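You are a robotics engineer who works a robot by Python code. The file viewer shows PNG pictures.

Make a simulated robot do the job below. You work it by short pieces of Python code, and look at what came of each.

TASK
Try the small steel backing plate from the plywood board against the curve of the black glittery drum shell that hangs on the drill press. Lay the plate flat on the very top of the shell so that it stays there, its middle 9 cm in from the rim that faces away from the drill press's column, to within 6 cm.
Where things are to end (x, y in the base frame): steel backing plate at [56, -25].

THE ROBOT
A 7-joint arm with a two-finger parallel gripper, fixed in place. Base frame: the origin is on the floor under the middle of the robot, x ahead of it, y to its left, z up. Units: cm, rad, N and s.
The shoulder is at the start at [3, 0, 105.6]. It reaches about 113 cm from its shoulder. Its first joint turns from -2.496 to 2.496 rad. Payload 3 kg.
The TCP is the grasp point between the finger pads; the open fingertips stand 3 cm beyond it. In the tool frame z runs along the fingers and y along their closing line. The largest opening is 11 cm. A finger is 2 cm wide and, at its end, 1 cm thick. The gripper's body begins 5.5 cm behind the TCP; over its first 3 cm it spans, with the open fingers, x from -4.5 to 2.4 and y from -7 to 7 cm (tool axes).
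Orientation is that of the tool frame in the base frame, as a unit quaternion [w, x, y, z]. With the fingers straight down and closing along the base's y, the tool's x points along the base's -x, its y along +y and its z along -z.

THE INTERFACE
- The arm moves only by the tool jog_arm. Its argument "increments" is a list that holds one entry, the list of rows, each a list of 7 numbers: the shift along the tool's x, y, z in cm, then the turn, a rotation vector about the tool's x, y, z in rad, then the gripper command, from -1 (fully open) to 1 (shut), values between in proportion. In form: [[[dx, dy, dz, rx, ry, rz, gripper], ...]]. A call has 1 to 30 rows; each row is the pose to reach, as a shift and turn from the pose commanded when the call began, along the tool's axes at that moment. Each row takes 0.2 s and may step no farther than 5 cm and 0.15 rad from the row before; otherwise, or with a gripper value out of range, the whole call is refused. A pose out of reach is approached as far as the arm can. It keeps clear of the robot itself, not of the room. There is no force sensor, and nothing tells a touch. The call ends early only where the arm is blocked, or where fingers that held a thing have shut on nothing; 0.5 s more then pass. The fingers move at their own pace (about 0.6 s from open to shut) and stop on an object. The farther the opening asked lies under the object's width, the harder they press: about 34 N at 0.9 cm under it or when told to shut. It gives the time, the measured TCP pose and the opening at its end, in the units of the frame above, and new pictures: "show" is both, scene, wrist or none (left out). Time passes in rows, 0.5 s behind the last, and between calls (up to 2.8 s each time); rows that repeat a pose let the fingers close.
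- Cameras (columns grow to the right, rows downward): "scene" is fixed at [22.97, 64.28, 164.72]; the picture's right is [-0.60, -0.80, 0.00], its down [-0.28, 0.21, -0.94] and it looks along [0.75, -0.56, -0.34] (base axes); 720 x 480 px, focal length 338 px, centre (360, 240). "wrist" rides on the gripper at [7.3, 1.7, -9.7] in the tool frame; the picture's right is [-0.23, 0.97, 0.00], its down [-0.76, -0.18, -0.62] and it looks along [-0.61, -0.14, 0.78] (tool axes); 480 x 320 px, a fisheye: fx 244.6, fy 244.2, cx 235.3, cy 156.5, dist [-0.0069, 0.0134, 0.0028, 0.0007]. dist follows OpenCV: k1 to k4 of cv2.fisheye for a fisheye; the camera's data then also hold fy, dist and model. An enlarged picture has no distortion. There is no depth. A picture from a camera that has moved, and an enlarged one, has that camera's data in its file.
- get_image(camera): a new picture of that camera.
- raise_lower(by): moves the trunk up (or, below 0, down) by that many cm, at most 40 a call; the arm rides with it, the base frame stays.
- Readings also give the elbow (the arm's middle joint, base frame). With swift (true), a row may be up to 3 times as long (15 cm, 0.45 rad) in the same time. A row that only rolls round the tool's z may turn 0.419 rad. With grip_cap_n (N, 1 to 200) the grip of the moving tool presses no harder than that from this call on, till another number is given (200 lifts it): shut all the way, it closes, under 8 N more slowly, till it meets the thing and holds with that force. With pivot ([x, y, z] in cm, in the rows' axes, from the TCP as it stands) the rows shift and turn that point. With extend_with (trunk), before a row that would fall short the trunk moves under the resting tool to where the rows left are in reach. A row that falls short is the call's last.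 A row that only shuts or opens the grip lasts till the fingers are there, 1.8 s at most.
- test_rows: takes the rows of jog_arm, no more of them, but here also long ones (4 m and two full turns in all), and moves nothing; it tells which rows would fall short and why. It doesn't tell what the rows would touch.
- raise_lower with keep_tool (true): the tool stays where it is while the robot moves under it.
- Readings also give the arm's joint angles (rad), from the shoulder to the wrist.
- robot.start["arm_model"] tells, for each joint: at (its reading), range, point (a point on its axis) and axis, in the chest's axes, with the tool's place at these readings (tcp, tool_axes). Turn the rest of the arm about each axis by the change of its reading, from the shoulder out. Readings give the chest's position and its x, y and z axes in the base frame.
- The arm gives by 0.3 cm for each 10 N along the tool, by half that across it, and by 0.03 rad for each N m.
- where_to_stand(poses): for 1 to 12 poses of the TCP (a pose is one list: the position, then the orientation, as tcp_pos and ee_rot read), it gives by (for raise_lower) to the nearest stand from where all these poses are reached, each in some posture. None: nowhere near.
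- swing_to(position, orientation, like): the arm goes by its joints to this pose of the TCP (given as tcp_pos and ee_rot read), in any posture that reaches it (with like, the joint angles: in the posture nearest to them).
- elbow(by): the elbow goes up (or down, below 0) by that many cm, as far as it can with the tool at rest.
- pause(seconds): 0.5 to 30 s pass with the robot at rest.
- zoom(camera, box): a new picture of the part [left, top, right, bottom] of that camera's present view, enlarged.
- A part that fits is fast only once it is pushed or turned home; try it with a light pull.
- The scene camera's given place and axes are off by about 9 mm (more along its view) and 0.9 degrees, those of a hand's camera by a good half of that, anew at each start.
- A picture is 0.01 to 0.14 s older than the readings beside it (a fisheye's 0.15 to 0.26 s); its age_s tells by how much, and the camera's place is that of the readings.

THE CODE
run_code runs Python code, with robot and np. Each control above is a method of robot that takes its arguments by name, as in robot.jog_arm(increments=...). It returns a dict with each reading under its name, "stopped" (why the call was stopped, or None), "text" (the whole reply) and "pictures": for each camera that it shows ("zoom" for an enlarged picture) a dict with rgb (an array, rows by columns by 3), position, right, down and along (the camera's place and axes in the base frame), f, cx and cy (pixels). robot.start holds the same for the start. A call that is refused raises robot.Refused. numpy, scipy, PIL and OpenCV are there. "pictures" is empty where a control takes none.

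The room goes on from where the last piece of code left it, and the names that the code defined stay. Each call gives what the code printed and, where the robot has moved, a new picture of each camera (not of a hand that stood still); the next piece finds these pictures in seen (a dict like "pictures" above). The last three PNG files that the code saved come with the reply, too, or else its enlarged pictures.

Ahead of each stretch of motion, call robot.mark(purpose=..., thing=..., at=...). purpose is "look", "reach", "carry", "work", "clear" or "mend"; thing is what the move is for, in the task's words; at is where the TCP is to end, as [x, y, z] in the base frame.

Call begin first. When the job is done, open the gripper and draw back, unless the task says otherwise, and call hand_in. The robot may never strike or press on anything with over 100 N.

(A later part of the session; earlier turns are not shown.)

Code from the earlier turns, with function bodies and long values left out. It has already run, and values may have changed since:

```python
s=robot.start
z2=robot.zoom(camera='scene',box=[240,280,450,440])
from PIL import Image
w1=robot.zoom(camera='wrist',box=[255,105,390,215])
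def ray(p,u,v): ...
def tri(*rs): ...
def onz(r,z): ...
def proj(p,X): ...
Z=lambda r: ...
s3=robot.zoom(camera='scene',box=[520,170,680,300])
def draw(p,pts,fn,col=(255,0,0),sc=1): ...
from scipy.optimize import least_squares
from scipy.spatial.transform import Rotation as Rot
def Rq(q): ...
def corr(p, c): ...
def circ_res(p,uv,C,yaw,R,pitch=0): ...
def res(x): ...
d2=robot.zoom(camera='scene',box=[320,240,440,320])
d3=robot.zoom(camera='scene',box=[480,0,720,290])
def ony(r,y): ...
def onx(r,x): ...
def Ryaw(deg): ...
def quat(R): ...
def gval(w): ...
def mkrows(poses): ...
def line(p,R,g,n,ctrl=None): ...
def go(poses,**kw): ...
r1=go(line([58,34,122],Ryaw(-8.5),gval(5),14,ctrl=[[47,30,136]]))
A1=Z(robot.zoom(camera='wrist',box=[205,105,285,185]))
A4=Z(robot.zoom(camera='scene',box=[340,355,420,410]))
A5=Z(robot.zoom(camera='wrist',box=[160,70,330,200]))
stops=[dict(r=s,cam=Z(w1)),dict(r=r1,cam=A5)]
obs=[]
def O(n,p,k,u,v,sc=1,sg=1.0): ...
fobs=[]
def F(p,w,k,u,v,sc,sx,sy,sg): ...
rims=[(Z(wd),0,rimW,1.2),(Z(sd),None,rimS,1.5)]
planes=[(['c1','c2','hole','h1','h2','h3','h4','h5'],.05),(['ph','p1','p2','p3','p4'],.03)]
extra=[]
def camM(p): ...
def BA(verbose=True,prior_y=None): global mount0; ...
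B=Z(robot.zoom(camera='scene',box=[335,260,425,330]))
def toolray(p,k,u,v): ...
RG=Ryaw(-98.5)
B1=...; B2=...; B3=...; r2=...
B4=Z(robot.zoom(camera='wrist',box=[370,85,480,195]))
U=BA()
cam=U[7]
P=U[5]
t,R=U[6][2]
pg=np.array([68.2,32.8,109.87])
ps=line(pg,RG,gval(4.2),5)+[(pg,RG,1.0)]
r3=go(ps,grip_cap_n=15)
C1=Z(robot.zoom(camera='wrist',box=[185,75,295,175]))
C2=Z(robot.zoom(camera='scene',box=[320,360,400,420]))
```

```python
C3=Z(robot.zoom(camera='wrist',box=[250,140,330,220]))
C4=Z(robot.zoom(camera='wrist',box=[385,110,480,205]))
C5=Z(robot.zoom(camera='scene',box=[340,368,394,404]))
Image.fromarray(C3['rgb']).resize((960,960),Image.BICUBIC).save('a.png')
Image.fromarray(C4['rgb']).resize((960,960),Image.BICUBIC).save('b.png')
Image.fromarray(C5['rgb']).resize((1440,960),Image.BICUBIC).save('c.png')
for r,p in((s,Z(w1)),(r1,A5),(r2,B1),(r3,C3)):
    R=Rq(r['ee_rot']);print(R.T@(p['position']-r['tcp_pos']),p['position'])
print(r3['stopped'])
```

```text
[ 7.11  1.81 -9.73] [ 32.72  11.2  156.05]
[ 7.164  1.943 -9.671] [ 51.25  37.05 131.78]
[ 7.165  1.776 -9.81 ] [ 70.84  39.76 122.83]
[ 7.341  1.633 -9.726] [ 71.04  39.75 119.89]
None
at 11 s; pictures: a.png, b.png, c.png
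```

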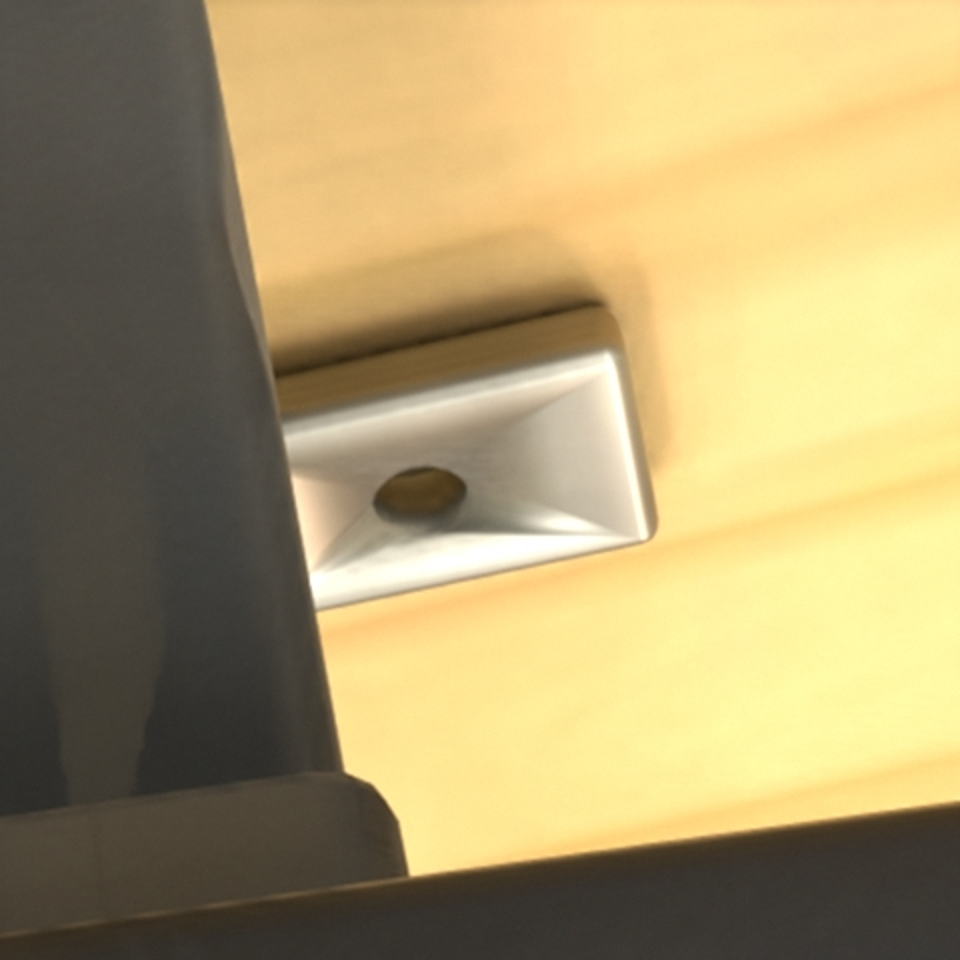

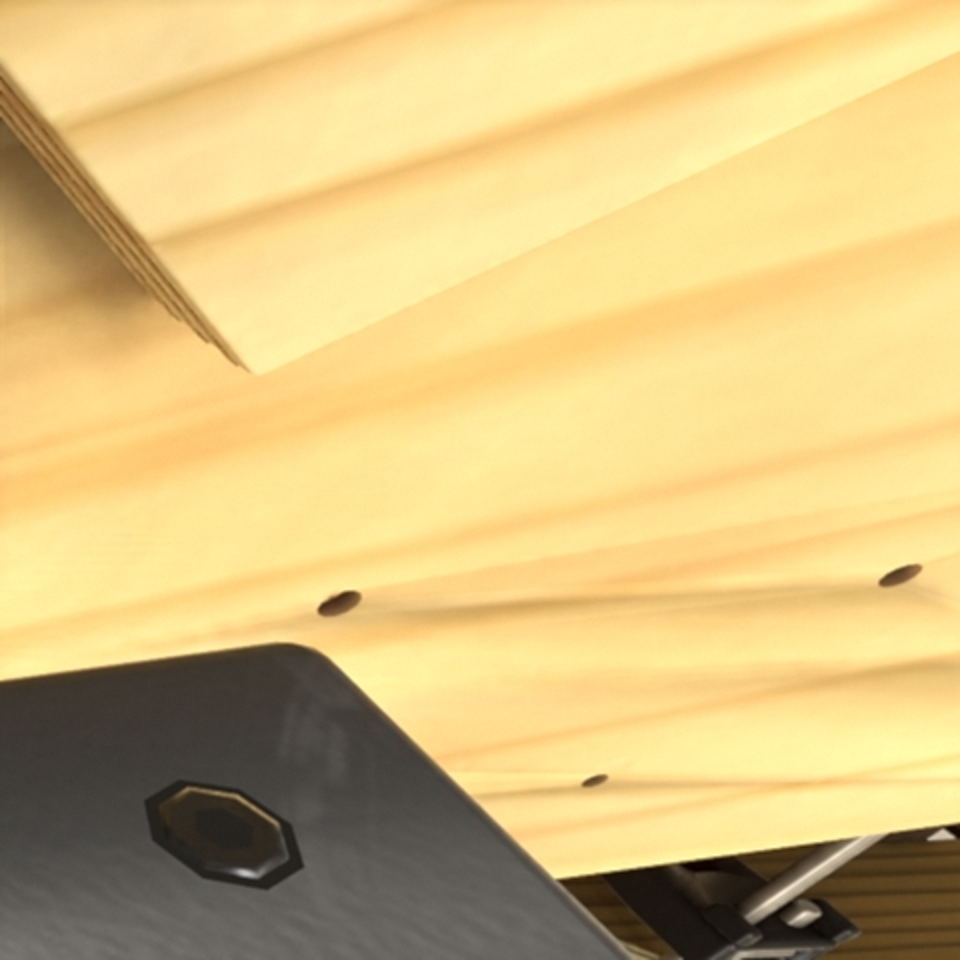

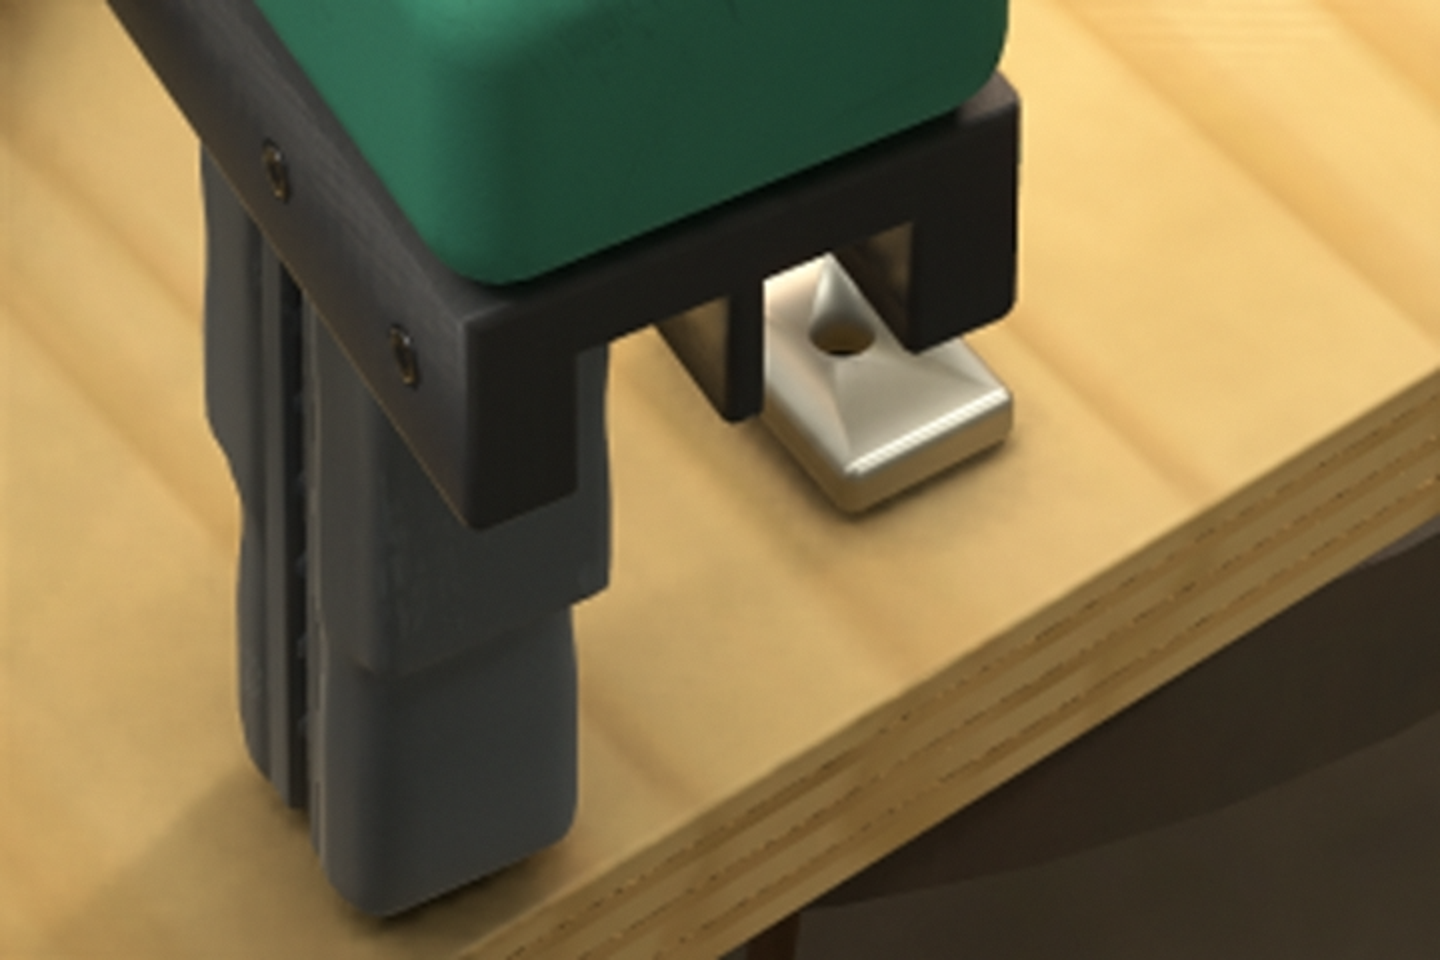

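```python
stops.append(dict(r=r3,cam=C3))
for n,uv in dict(t1=(257,376),h1=(339,604),h2=(595,780),h3=(900,575)).items(): O(n,C4,3,*uv,2,1)
O('qh',C3,3,420,494,2,1);O('qh',C5,None,843,336,2,1)
O('q2',C3,3,658,540,2,2.5);O('q2',C5,None,832,250,2,2.5)
F(C1,1,3,587,543,3,1,-1,2);F(C1,1,3,665,524,3,1,1,2)
def BA(verbose=True,fsig=0.01,tipsig=.2,show=None):
    ms=[(Rq(st['r']['ee_rot']).T@(st['cam']['position']-st['r']['tcp_pos']),Rq(st['r']['ee_rot']).T@camM(st['cam'])) for st in stops]
    mp=np.array([7.27,1.72,-9.72]);mR=Rot.from_matrix([m[1] for m in ms]).mean().as_matrix()
    pn=sorted({o[0] for o in obs});K=len(stops)
    P0=[tri(*[ray(o[1],*o[3]) for o in obs if o[0]==n])[0] for n in pn]
    def unpack(x):
        cs,cw=x[:6],x[6:12];circ=x[12:17];fg=x[17:22];e=x[22:22+6*K].reshape(K,6);P=dict(zip(pn,x[22+6*K:].reshape(-1,3)))
        tools=[(np.array(st['r']['tcp_pos'])+e[k,:3],Rot.from_rotvec(e[k,3:]).as_matrix()@Rq(st['r']['ee_rot'])) for k,st in enumerate(stops)]
        Mw=mR@Rot.from_rotvec(cw[3:]).as_matrix()
        sc=corr(Z(z2),cs)
        def cam(p,k):
            q=dict(p)
            if k is None:
                for a in('position','right','down','along'): q[a]=sc[a]
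                q['f']=p['f']*(1+fg[3]);return q
            t,R=tools[k] if isinstance(k,int) else k
            q['position']=t+R@(mp+mR@cw[:3]);q['right'],q['down'],q['along']=(R@Mw).T;q['f']=p['f']*(1+fg[4]);return q
        return cs,cw,circ,fg,e,P,tools,cam
    def res(x):
        cs,cw,circ,fg,e,P,tools,cam=unpack(x)
        r=[cs[:3]/[.6,.6,.9],cs[3:]/.01,cw[:3]/[.3,.3,.5],cw[3:]/.006,(fg-[1,0.05,3,0,0])/[.05,.05,tipsig,fsig,fsig],(e/[.1,.1,.1,.003,.003,.003]).ravel()]
        for (t,R),st in zip(tools,stops):
            r.append((t+R@mp-st['cam']['position'])/.07);r.append(Rot.from_matrix(R@mR@camM(st['cam']).T).as_rotvec()/.002)
        for n,p,k,uv,sg in obs: r.append((proj(cam(p,k),P[n])-uv)/sg)
        for p,w,k,uv,sx,sy,sg in fobs:
            t,R=tools[k];X=t+R@[sx*fg[0],sy*(stops[k]['r']['opening']/2+fg[1]),fg[2]]
            r.append((proj(cam(p,k if w else None),X)-uv)/sg)
        for ns,sg in planes:
            z=np.array([P[n][2] for n in ns]);r.append((z-z.mean())/sg)
        for p,k,uv,sg in rims: r.append(circ_res(cam(p,k),uv,circ[:3],circ[3],circ[4])/sg)
        for f in extra: r.append(np.atleast_1d(f(circ,P,cam)))
        return np.concatenate(r)
    x0=np.r_[np.zeros(12),47,-24,92,0,27.5,1,0,3,0,0,np.zeros(6*K),np.ravel(P0)]
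    so=least_squares(res,x0,x_scale='jac',loss='soft_l1',f_scale=2)
    sd_=np.sqrt(np.diag(np.linalg.inv(so.jac.T@so.jac)))
    u=unpack(so.x);us=unpack(sd_)
    if verbose:
        np.set_printoptions(precision=3,suppress=True)
        print('cost',so.cost,len(so.fun)-len(so.x),'max',np.abs(so.fun).max(),np.argmax(np.abs(so.fun)))
        for n,a,b in zip(['cs','cw','circ','fg'],u,us): print(n,a,b)
        print([t[0] for t in u[6]])
        for n in (show or pn): print(n,u[5][n],us[5][n])
    return u
sh=['c1','c2','h1','h4','ph','qh','q2']
U=BA(show=sh);U=BA(fsig=1e-4,show=sh)
planes[1]=(['ph','p1','p2','p3','p4','qh','q2'],.03)
U=BA(show=sh);cam=U[7];P=U[5]
zt=P['qh'][2]
a=[onz(ray(cam(C3,3),u/2,v/2),zt) for u,v in[(316,609),(640,545),(284,421),(612,347)]]
print(a,np.degrees(np.arctan2(*(a[1]-a[0])[[1,0]])),np.degrees(np.arctan2(*(a[3]-a[2])[[1,0]])))
b=[onz(ray(cam(C5,None),u/2,v/2),zt) for u,v in[(832,250),(1016,396),(850,480)]];print(b,np.degrees(np.arctan2(*(b[0]-b[1])[[1,0]])))
for h in (0,.4,.5,.6): print(h,proj(cam(C3,3),(a[2]+a[3])/2-[0,0,h])*2)
```

```text
cost 61.77708984969266 162 max 8.651273575173581 180
cs [-0.412 -0.313 -1.164 -0.016 -0.007 -0.   ] [0.187 0.24  0.341 0.003 0.002 0.002]
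cw [-0.137 -0.226  0.548 -0.009  0.    -0.001] [0.033 0.115 0.159 0.002 0.002 0.002]
circ [ 47.2   -24.047  90.939  -0.001  27.548] [0.187 0.397 0.502 0.003 0.212]
fg [ 0.979  0.113  2.925 -0.     0.001] [0.011 0.017 0.18  0.006 0.003]
[array([ 39.897,   9.434, 146.304]), array([ 58.146,  34.227, 122.065]), array([ 68.084,  32.826, 113.119]), array([ 68.234,  32.786, 110.177])]
c1 [ 66.808  12.596 107.156] [0.084 0.106 0.204]
c2 [ 66.665  41.369 107.152] [0.079 0.06  0.204]
h1 [ 82.415  21.588 107.169] [0.088 0.106 0.203]
h4 [ 93.152  16.165 107.171] [0.137 0.129 0.206]
ph [ 68.234  32.902 107.47 ] [0.049 0.051 0.192]
qh [ 69.799  27.168 107.524] [0.049 0.056 0.191]
q2 [ 71.083  26.237 107.467] [0.062 0.087 0.21 ]
cost 61.80550715964868 162 max 8.657812013684179 180
cs [-0.427 -0.319 -1.174 -0.016 -0.007 -0.   ] [0.174 0.215 0.136 0.002 0.002 0.002]
cw [-0.137 -0.226  0.559 -0.009  0.    -0.001] [0.033 0.114 0.151 0.002 0.002 0.002]
circ [ 47.195 -24.067  90.92   -0.001  27.564] [0.164 0.387 0.482 0.003 0.202]
fg [ 0.979  0.112  2.925 -0.     0.   ] [0.011 0.016 0.18  0.    0.   ]
[array([ 39.896,   9.431, 146.303]), array([ 58.147,  34.229, 122.064]), array([ 68.083,  32.828, 113.12 ]), array([ 68.234,  32.786, 110.178])]
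c1 [ 66.804  12.596 107.157] [0.081 0.106 0.203]
c2 [ 66.665  41.371 107.153] [0.079 0.059 0.203]
h1 [ 82.412  21.589 107.171] [0.086 0.106 0.202]
h4 [ 93.149  16.165 107.172] [0.134 0.129 0.205]
ph [ 68.233  32.904 107.471] [0.048 0.05  0.191]
qh [ 69.798  27.168 107.524] [0.049 0.056 0.192]
q2 [ 71.082  26.237 107.467] [0.062 0.087 0.21 ]
cost 62.20775620916028 164 max 8.95280985164518 180
cs [-0.407 -0.317 -1.143 -0.016 -0.007 -0.   ] [0.187 0.24  0.34  0.003 0.002 0.002]
cw [-0.138 -0.225  0.555 -0.009  0.    -0.001] [0.033 0.115 0.159 0.002 0.002 0.002]
circ [ 47.195 -24.042  90.936  -0.001  27.551] [0.187 0.397 0.502 0.003 0.212]
fg [ 0.979  0.112  2.925 -0.     0.   ] [0.011 0.017 0.18  0.006 0.003]
[array([ 39.897,   9.433, 146.303]), array([ 58.145,  34.229, 122.068]), array([ 68.074,  32.832, 113.13 ]), array([ 68.245,  32.779, 110.165])]
c1 [ 66.807  12.6   107.156] [0.084 0.106 0.204]
c2 [ 66.665  41.373 107.154] [0.079 0.06  0.204]
h1 [ 82.416  21.592 107.169] [0.088 0.106 0.203]
h4 [ 93.155  16.169 107.17 ] [0.137 0.129 0.206]
ph [ 68.223  32.911 107.489] [0.046 0.049 0.19 ]
qh [ 69.811  27.153 107.501] [0.046 0.054 0.189]
q2 [ 71.088  26.247 107.483] [0.058 0.07  0.191]
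[array([ 68.928,  26.373, 107.501]), array([ 70.993,  26.196, 107.501]), array([ 69.191,  28.076, 107.501]), array([ 71.165,  27.947, 107.501])] -4.894232813902172 -3.7590774011194212
[array([ 70.672,  26.602, 107.501]), array([ 68.41 ,  26.382, 107.501]), array([ 68.514,  28.103, 107.501])] 5.53462729870719
0 [446.05 384.44]
0.4 [434.561 339.733]
0.5 [431.756 328.819]
0.6 [428.978 318.007]
at 11 s; pictures: none, as the robot has not moved
```

```python
obs[:]=[o for o in obs if o[0]!='q2'];planes[1]=(['ph','p1','p2','p3','p4','qh'],.03)
extra.append(lambda c,P,cam:[(P['ph'][2]-P['c2'][2]-.43)/.04,(P['c2'][2]-107.17)/.06])
U=BA(show=['c2','ph','qh','chuck']);cam=U[7];P=U[5]
yc=P['chuck'][1]
for n,uv,y in [('stop bl',(608,530),yc+1.8),('stop br',(742,478),yc-1.8),('stop tl',(600,460),yc+1.8),('stop mid',(675,505),yc),('head bottom',(430,120),yc+4.5)]:
    print(n,ony(ray(cam(Z(d2),None),uv[0]/2,uv[1]/2),y))
def axd(p,k,u,v):
    o,d=ray(cam(p,None),u/2,v/2);t=U[6][k][0];s_=((t-o)[:2]@d[:2])/(d[:2]@d[:2]);X=o+s_*d-t;return round(np.hypot(*X[:2]),2),round(np.degrees(np.arctan2(X[1],X[0]))),round(X[2],1)
print([axd(Z(d3),0,*q) for q in [(985,490),(1000,415),(1025,350),(1070,270),(1240,385),(1205,505)]])
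print([axd(B,1,*q) for q in [(422,500),(428,680),(473,200),(490,60),(1112,420),(1105,540)]])
print([axd(B3,2,*q) for q in [(516,410),(530,290),(704,400)]])
```

```text
cost 46.93086855482476 164 max 2.8766545848847334 58
cs [-0.445 -0.371 -1.174 -0.016 -0.007 -0.   ] [0.182 0.201 0.335 0.003 0.002 0.002]
cw [-0.13  -0.186  0.5   -0.009 -0.    -0.001] [0.032 0.058 0.095 0.002 0.002 0.002]
circ [ 47.197 -24.122  90.936  -0.002  27.587] [0.187 0.389 0.457 0.003 0.21 ]
fg [ 0.979  0.113  2.862 -0.     0.   ] [0.011 0.017 0.083 0.006 0.003]
[array([ 39.896,   9.432, 146.303]), array([ 58.151,  34.235, 122.061]), array([ 68.067,  32.837, 113.14 ]), array([ 68.247,  32.77 , 110.168])]
c2 [ 66.701  41.375 107.163] [0.066 0.06  0.058]
ph [ 68.213  32.919 107.571] [0.045 0.049 0.067]
qh [ 69.813  27.151 107.571] [0.046 0.053 0.072]
chuck [ 82.454  21.654 119.206] [0.29  0.149 0.23 ]
stop bl [ 75.2    23.454 129.001]
stop br [ 75.595  19.854 128.797]
stop tl [ 75.462  23.454 130.361]
stop mid [ 75.428  21.654 128.856]
head bottom [ 77.06   26.154 137.377]
[(np.float64(3.71), 21, np.float64(14.1)), (np.float64(3.78), 21, np.float64(17.2)), (np.float64(3.43), 21, np.float64(19.7)), (np.float64(2.54), 20, np.float64(22.6)), (np.float64(3.66), -166, np.float64(18.4)), (np.float64(3.68), -166, np.float64(14.0))]
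[(np.float64(4.1), 54, np.float64(15.7)), (np.float64(4.03), 54, np.float64(13.2)), (np.float64(3.5), 53, np.float64(19.5)), (np.float64(3.31), 53, np.float64(21.3)), (np.float64(3.85), -136, np.float64(17.0)), (np.float64(3.84), -136, np.float64(15.5))]
[(np.float64(4.25), 59, np.float64(15.8)), (np.float64(3.47), 58, np.float64(21.7)), (np.float64(4.07), -130, np.float64(16.1))]
at 11 s; pictures: none, as the robot has not moved
```

```python
RG=Ryaw(-94)
pg=np.array([69.8,27.15,110.2])
robot.mark(purpose='mend',thing='steel backing plate',at=pg.tolist())
ps=line(pg,RG,gval(4),10,ctrl=[[68.2,32.8,112.5],[69.8,27.15,113]])
ps=[(p,R,1.0 if i==0 else gval(4)) for i,(p,R,g) in enumerate(ps)]
r4=go(ps)
E1=Z(robot.zoom(camera='wrist',box=[185,75,295,175]))
E2=Z(robot.zoom(camera='scene',box=[345,362,399,398]))
Image.fromarray(E1['rgb']).resize((1440,1440),Image.BICUBIC).save('a.png')
Image.fromarray(E2['rgb']).resize((1440,960),Image.BICUBIC).save('b.png')
print(E1['position'])
```

```text
time_s: 13.4
tcp_pos: [69.62, 27.06, 110.28]
ee_rot: [0.002, 0.732, 0.682, -0.001]
opening: 4.01
joint angles: [-0.286, 0.386, -0.068, 0.093, 0.051, 0.536, 2.056]
elbow: [47.81, 18.08, 139.26]
joints allow a turn about the tool's z of: [1.047, -5.236]
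trunk travel left (down, up): [-43.4, 5.6]
chest position: [0.22, 0.05, 113.87]
chest axes: [[1.0, 0.0, -0.0008], [0.0, 1.0, 0.0], [0.0008, 0.0, 1.0]]
[ 72.04  34.28 120.07]
at 13 s; pictures: scene, wrist, a.png, b.png
```

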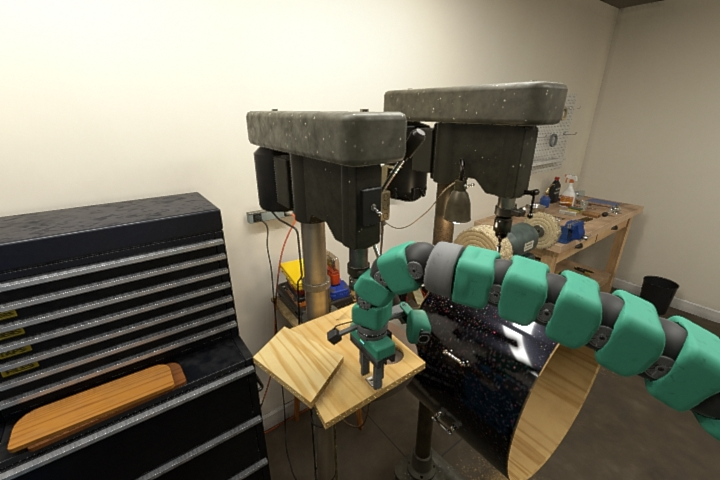

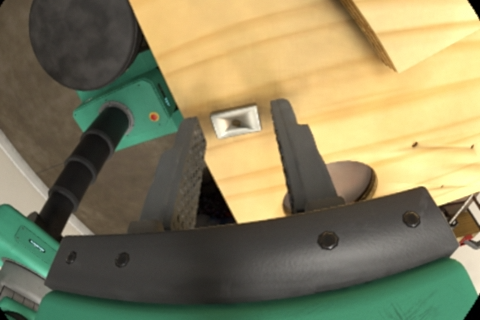

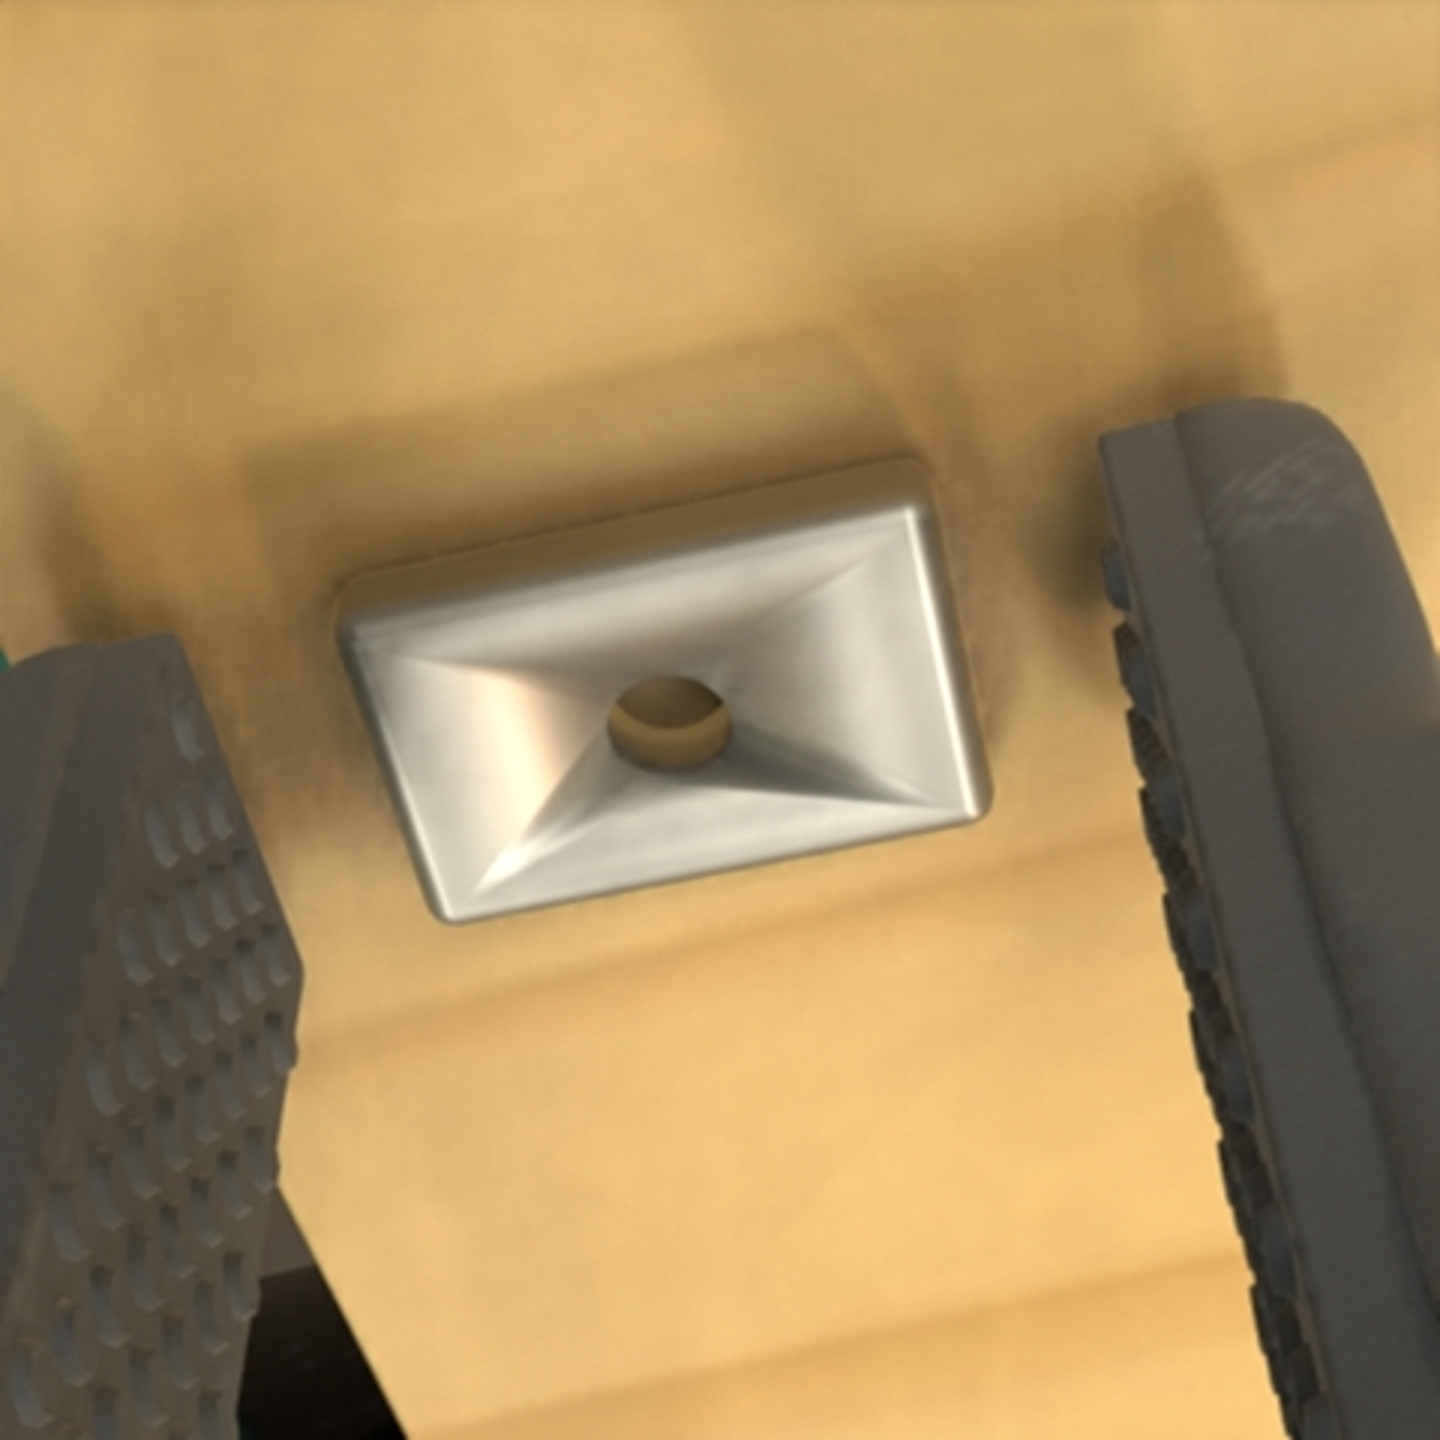

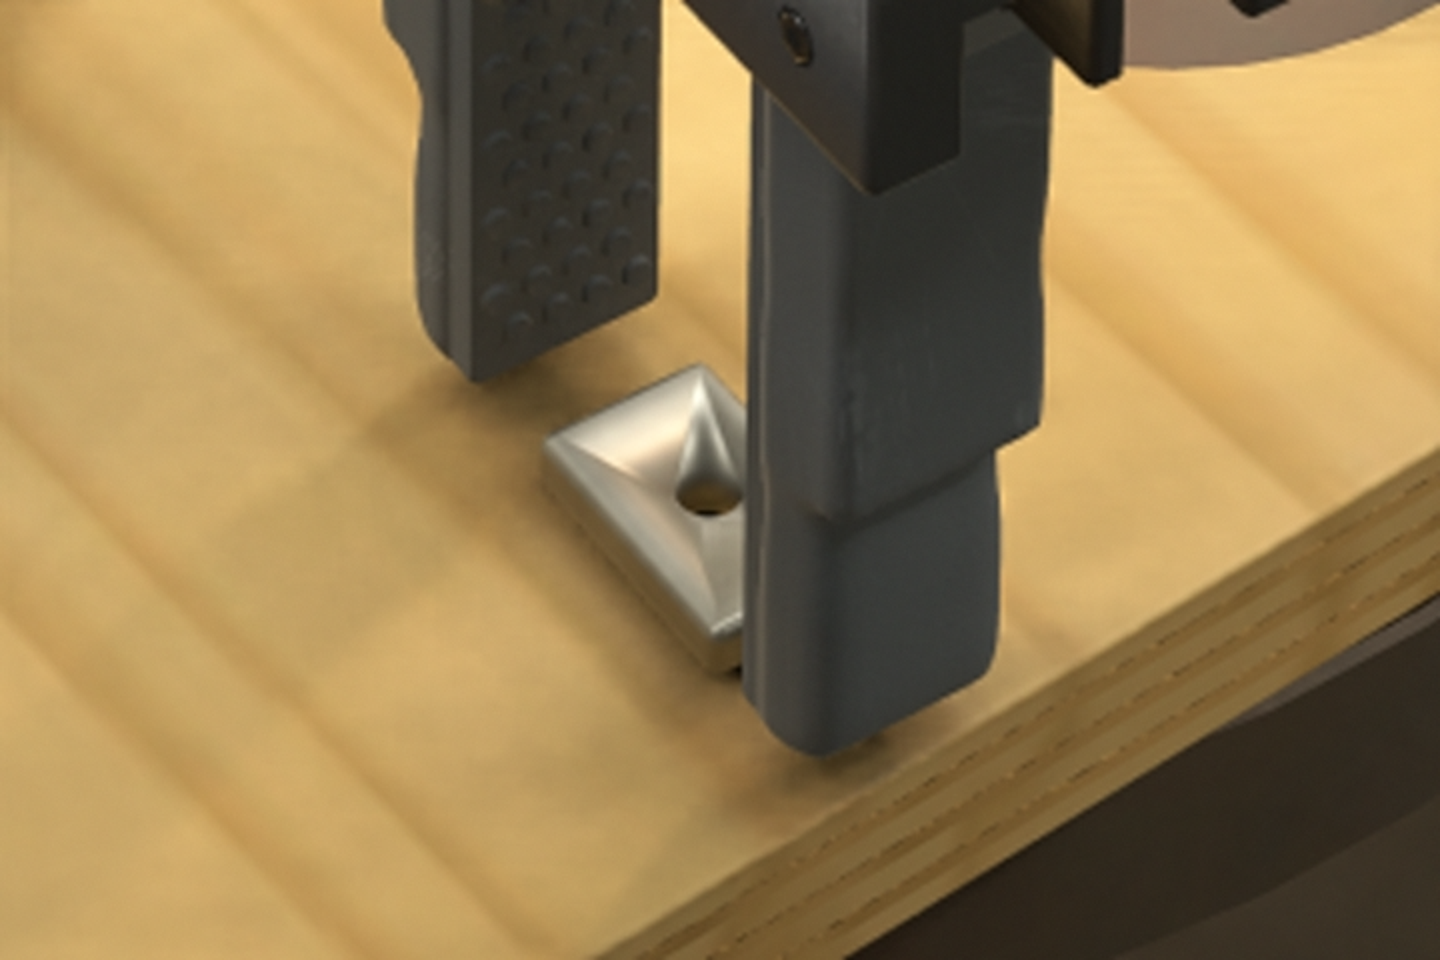

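```python
stops.append(dict(r=r4,cam=E1))
O('qh',E1,4,670,724,3,1);O('qh',E2,None,708,496,2,1)
F(E1,1,4,179,630,3,1,-1,2);F(E1,1,4,305,968,3,-1,-1,2);F(E1,1,4,1097,436,3,1,1,2)
F(E2,0,4,472,386,2,1,1,1.5);F(E2,0,4,658,296,2,-1,1,1.5)
O('q2',E1,4,996,818,3,3);O('q2',E2,None,703,360,2,2);O('q1',E1,4,932,500,3,3);O('q1',E2,None,540,440,2,2)
planes[1]=(['ph','p1','p2','p3','p4','qh','q1','q2'],.03)
F(C5,0,3,301,812,2,1,1,2.5)
U=BA(show=['c2','ph','qh','q1','q2']);cam=U[7];P=U[5]
t,R=U[6][4];print('plate in tool',R.T@(P['qh']-t))
c=[R.T@(onz(ray(cam(E1,4),u/3,v/3),P['qh'][2]-.03)-t) for u,v in[(932,500),(996,818),(440,928),(335,628)]];print(np.array(c))
```

```text
cost 55.05831337706347 190 max 3.0224947685356085 235
cs [-0.512 -0.381 -1.149 -0.016 -0.005 -0.001] [0.177 0.197 0.332 0.003 0.002 0.002]
cw [-0.105 -0.145  0.49  -0.009 -0.002 -0.001] [0.029 0.056 0.093 0.002 0.002 0.002]
circ [ 47.104 -24.165  90.993  -0.003  27.608] [0.184 0.393 0.463 0.003 0.213]
fg [ 0.975  0.102  2.802 -0.001 -0.   ] [0.009 0.015 0.079 0.006 0.003]
[array([ 39.869,   9.432, 146.299]), array([ 58.12 ,  34.215, 122.037]), array([ 68.055,  32.809, 113.121]), array([ 68.241,  32.76 , 110.162]), array([ 69.832,  27.149, 110.406])]
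c2 [ 66.684  41.325 107.158] [0.064 0.054 0.058]
ph [ 68.191  32.865 107.566] [0.041 0.042 0.067]
qh [ 69.788  27.102 107.571] [0.038 0.041 0.072]
q1 [ 71.208  27.852 107.55 ] [0.049 0.052 0.075]
q2 [ 71.099  26.138 107.552] [0.05  0.054 0.075]
plate in tool [-0.04  -0.041  2.835]
[[ 0.8    1.335  2.863]
 [-0.909  1.345  2.869]
 [-0.921 -1.399  2.868]
 [ 0.788 -1.41   2.862]]
at 13 s; pictures: none, as the robot has not moved
```

```python
print('body corner',tri(toolray(Z(s3),0,735/2,376/2),toolray(A4,1,378/2,205/2)))
print('tip -y corner',tri(toolray(Z(s3),0,771/2,640/2),toolray(A4,1,1008/2,519/2)))
for p,k,uv in((E2,4,(873,197)),(C5,3,(473,532)),(B2,2,(692,262))):
    r=toolray(p,k,uv[0]/2,uv[1]/2);print(k,ony(r,-7),onx(r,2.4))
am=s['arm_model']
def fk(r):
    q=np.array(r['joint angles'])-am['at'];X=np.array(am['tcp'],float)
    for i in range(6,-1,-1):
        X=Rot.from_rotvec(np.array(am['axis'][i])*q[i]).apply(X-am['point'][i])+am['point'][i]
    return X+r['chest position']
for r in (r2,r3,r4): print(fk(r),r['tcp_pos'])
# board edge and plate relative to visual tips, scene only
for p,k,uv,sy,w in((C5,3,(301,812),1,0),(E2,4,(472,386),1,4.01)):
    t,R=U[6][k];X=t+R@[.975,w/2+.1,U[3][2]];print(X,proj(cam(p,None),X)*2,proj(cam(p,None),np.r_[X[:2],P['c2'][2]])*2)
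E3=Z(robot.zoom(camera='scene',box=[357,370,387,394]))
Image.fromarray(E3['rgb']).resize((1440,960),Image.BICUBIC).save('b.png')
im=Image.fromarray(C5['rgb']).crop((60,330,330,480)).resize((1350,750),Image.BICUBIC);im.point(lambda v:min(255,int(v*1.7))).save('a.png')
```

```text
body corner (array([ 2.334,  5.499, -5.71 ]), [np.float64(0.033775520167530534), np.float64(0.033775520167531194)])
tip -y corner (array([ 2.025, -1.784,  1.471]), [np.float64(0.028381172303611046), np.float64(0.028381172303605796)])
4 [ 3.328 -7.    -7.356] [ 2.4   -5.72  -5.929]
3 [ 3.066 -7.    -7.329] [ 2.4   -5.71  -5.896]
2 [ 3.067 -7.    -7.234] [ 2.4   -5.73  -5.901]
[ 60.268  29.246 105.964] [67.97, 32.93, 113.04]
[ 59.355  28.801 103.372] [68.32, 32.73, 110.17]
[ 60.782  23.922 104.578] [69.62, 27.06, 110.28]
[ 68.48   33.709 107.36 ] [301.564 816.876] [301.821 835.949]
[ 72.001  27.961 107.601] [474.597 385.153] [474.502 425.103]
at 13 s; pictures: b.png, a.png
```

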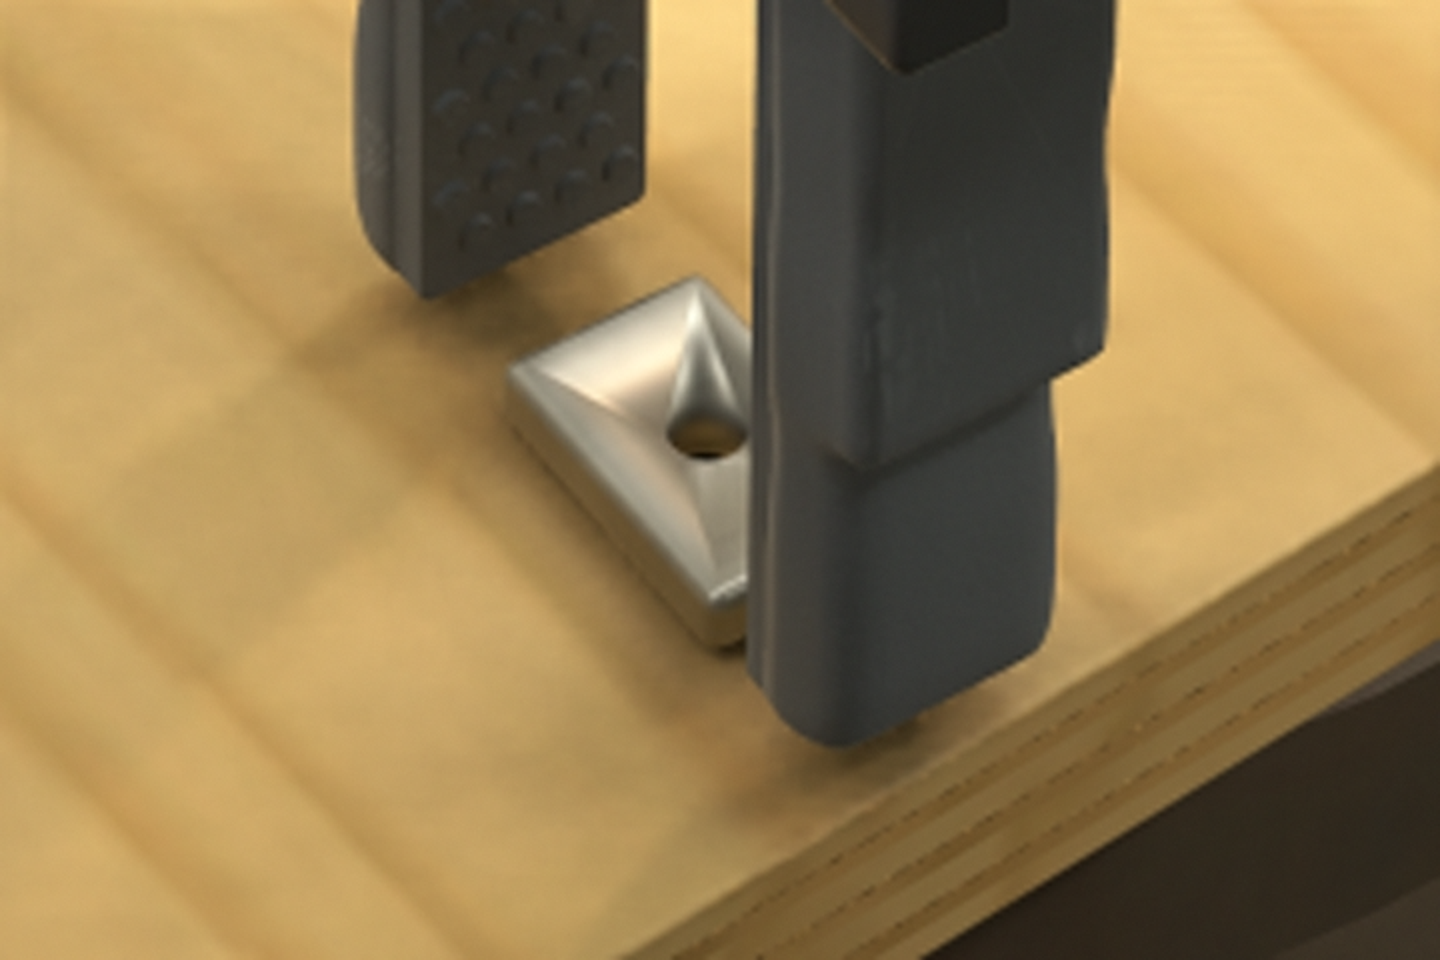

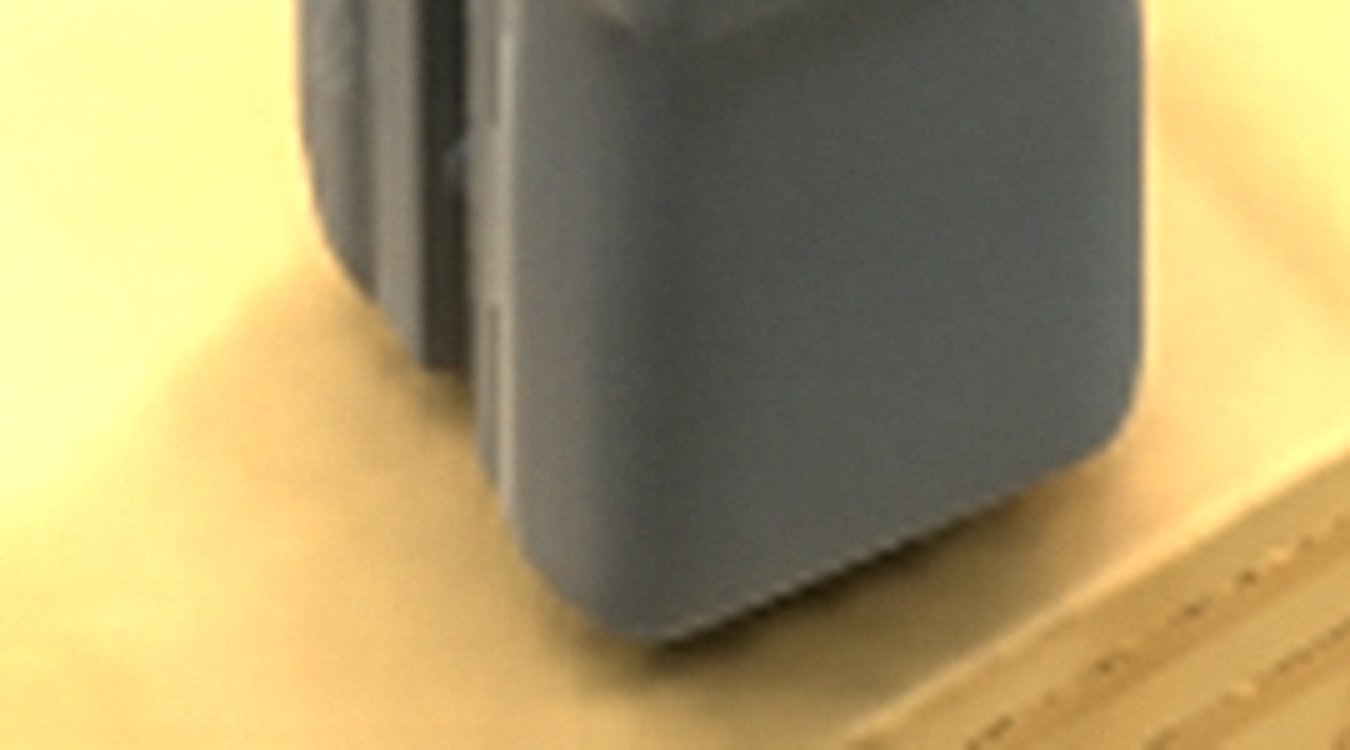

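```python
extra[-1]=lambda c,P,cam:[(P['ph'][2]-P['c2'][2]-.43)/.04]
pg=np.array([69.78,27.12,109.75])
robot.mark(purpose='mend',thing='steel backing plate',at=pg.tolist())
r5=go(line(pg,RG,gval(3.4),3))
F1=Z(robot.zoom(camera='wrist',box=[185,75,295,175]))
F2=Z(robot.zoom(camera='scene',box=[345,362,399,398]))
Image.fromarray(F1['rgb']).resize((1440,1440),Image.BICUBIC).save('a.png')
Image.fromarray(F2['rgb']).resize((1440,960),Image.BICUBIC).save('b.png')
print(F1['position'])
```

```text
time_s: 14.5
tcp_pos: [69.63, 27.12, 109.98]
ee_rot: [0.002, 0.732, 0.682, -0.001]
opening: 3.31
joint angles: [-0.288, 0.386, -0.068, 0.096, 0.052, 0.531, 2.056]
elbow: [48.36, 17.97, 138.97]
joints allow a turn about the tool's z of: [1.047, -5.236]
trunk travel left (down, up): [-43.4, 5.6]
chest position: [0.22, 0.06, 113.87]
chest axes: [[1.0, 0.0, -0.0007], [0.0, 1.0, -0.0001], [0.0007, 0.0001, 1.0]]
[ 71.93  34.37 119.69]
at 15 s; pictures: scene, wrist, a.png, b.png
```

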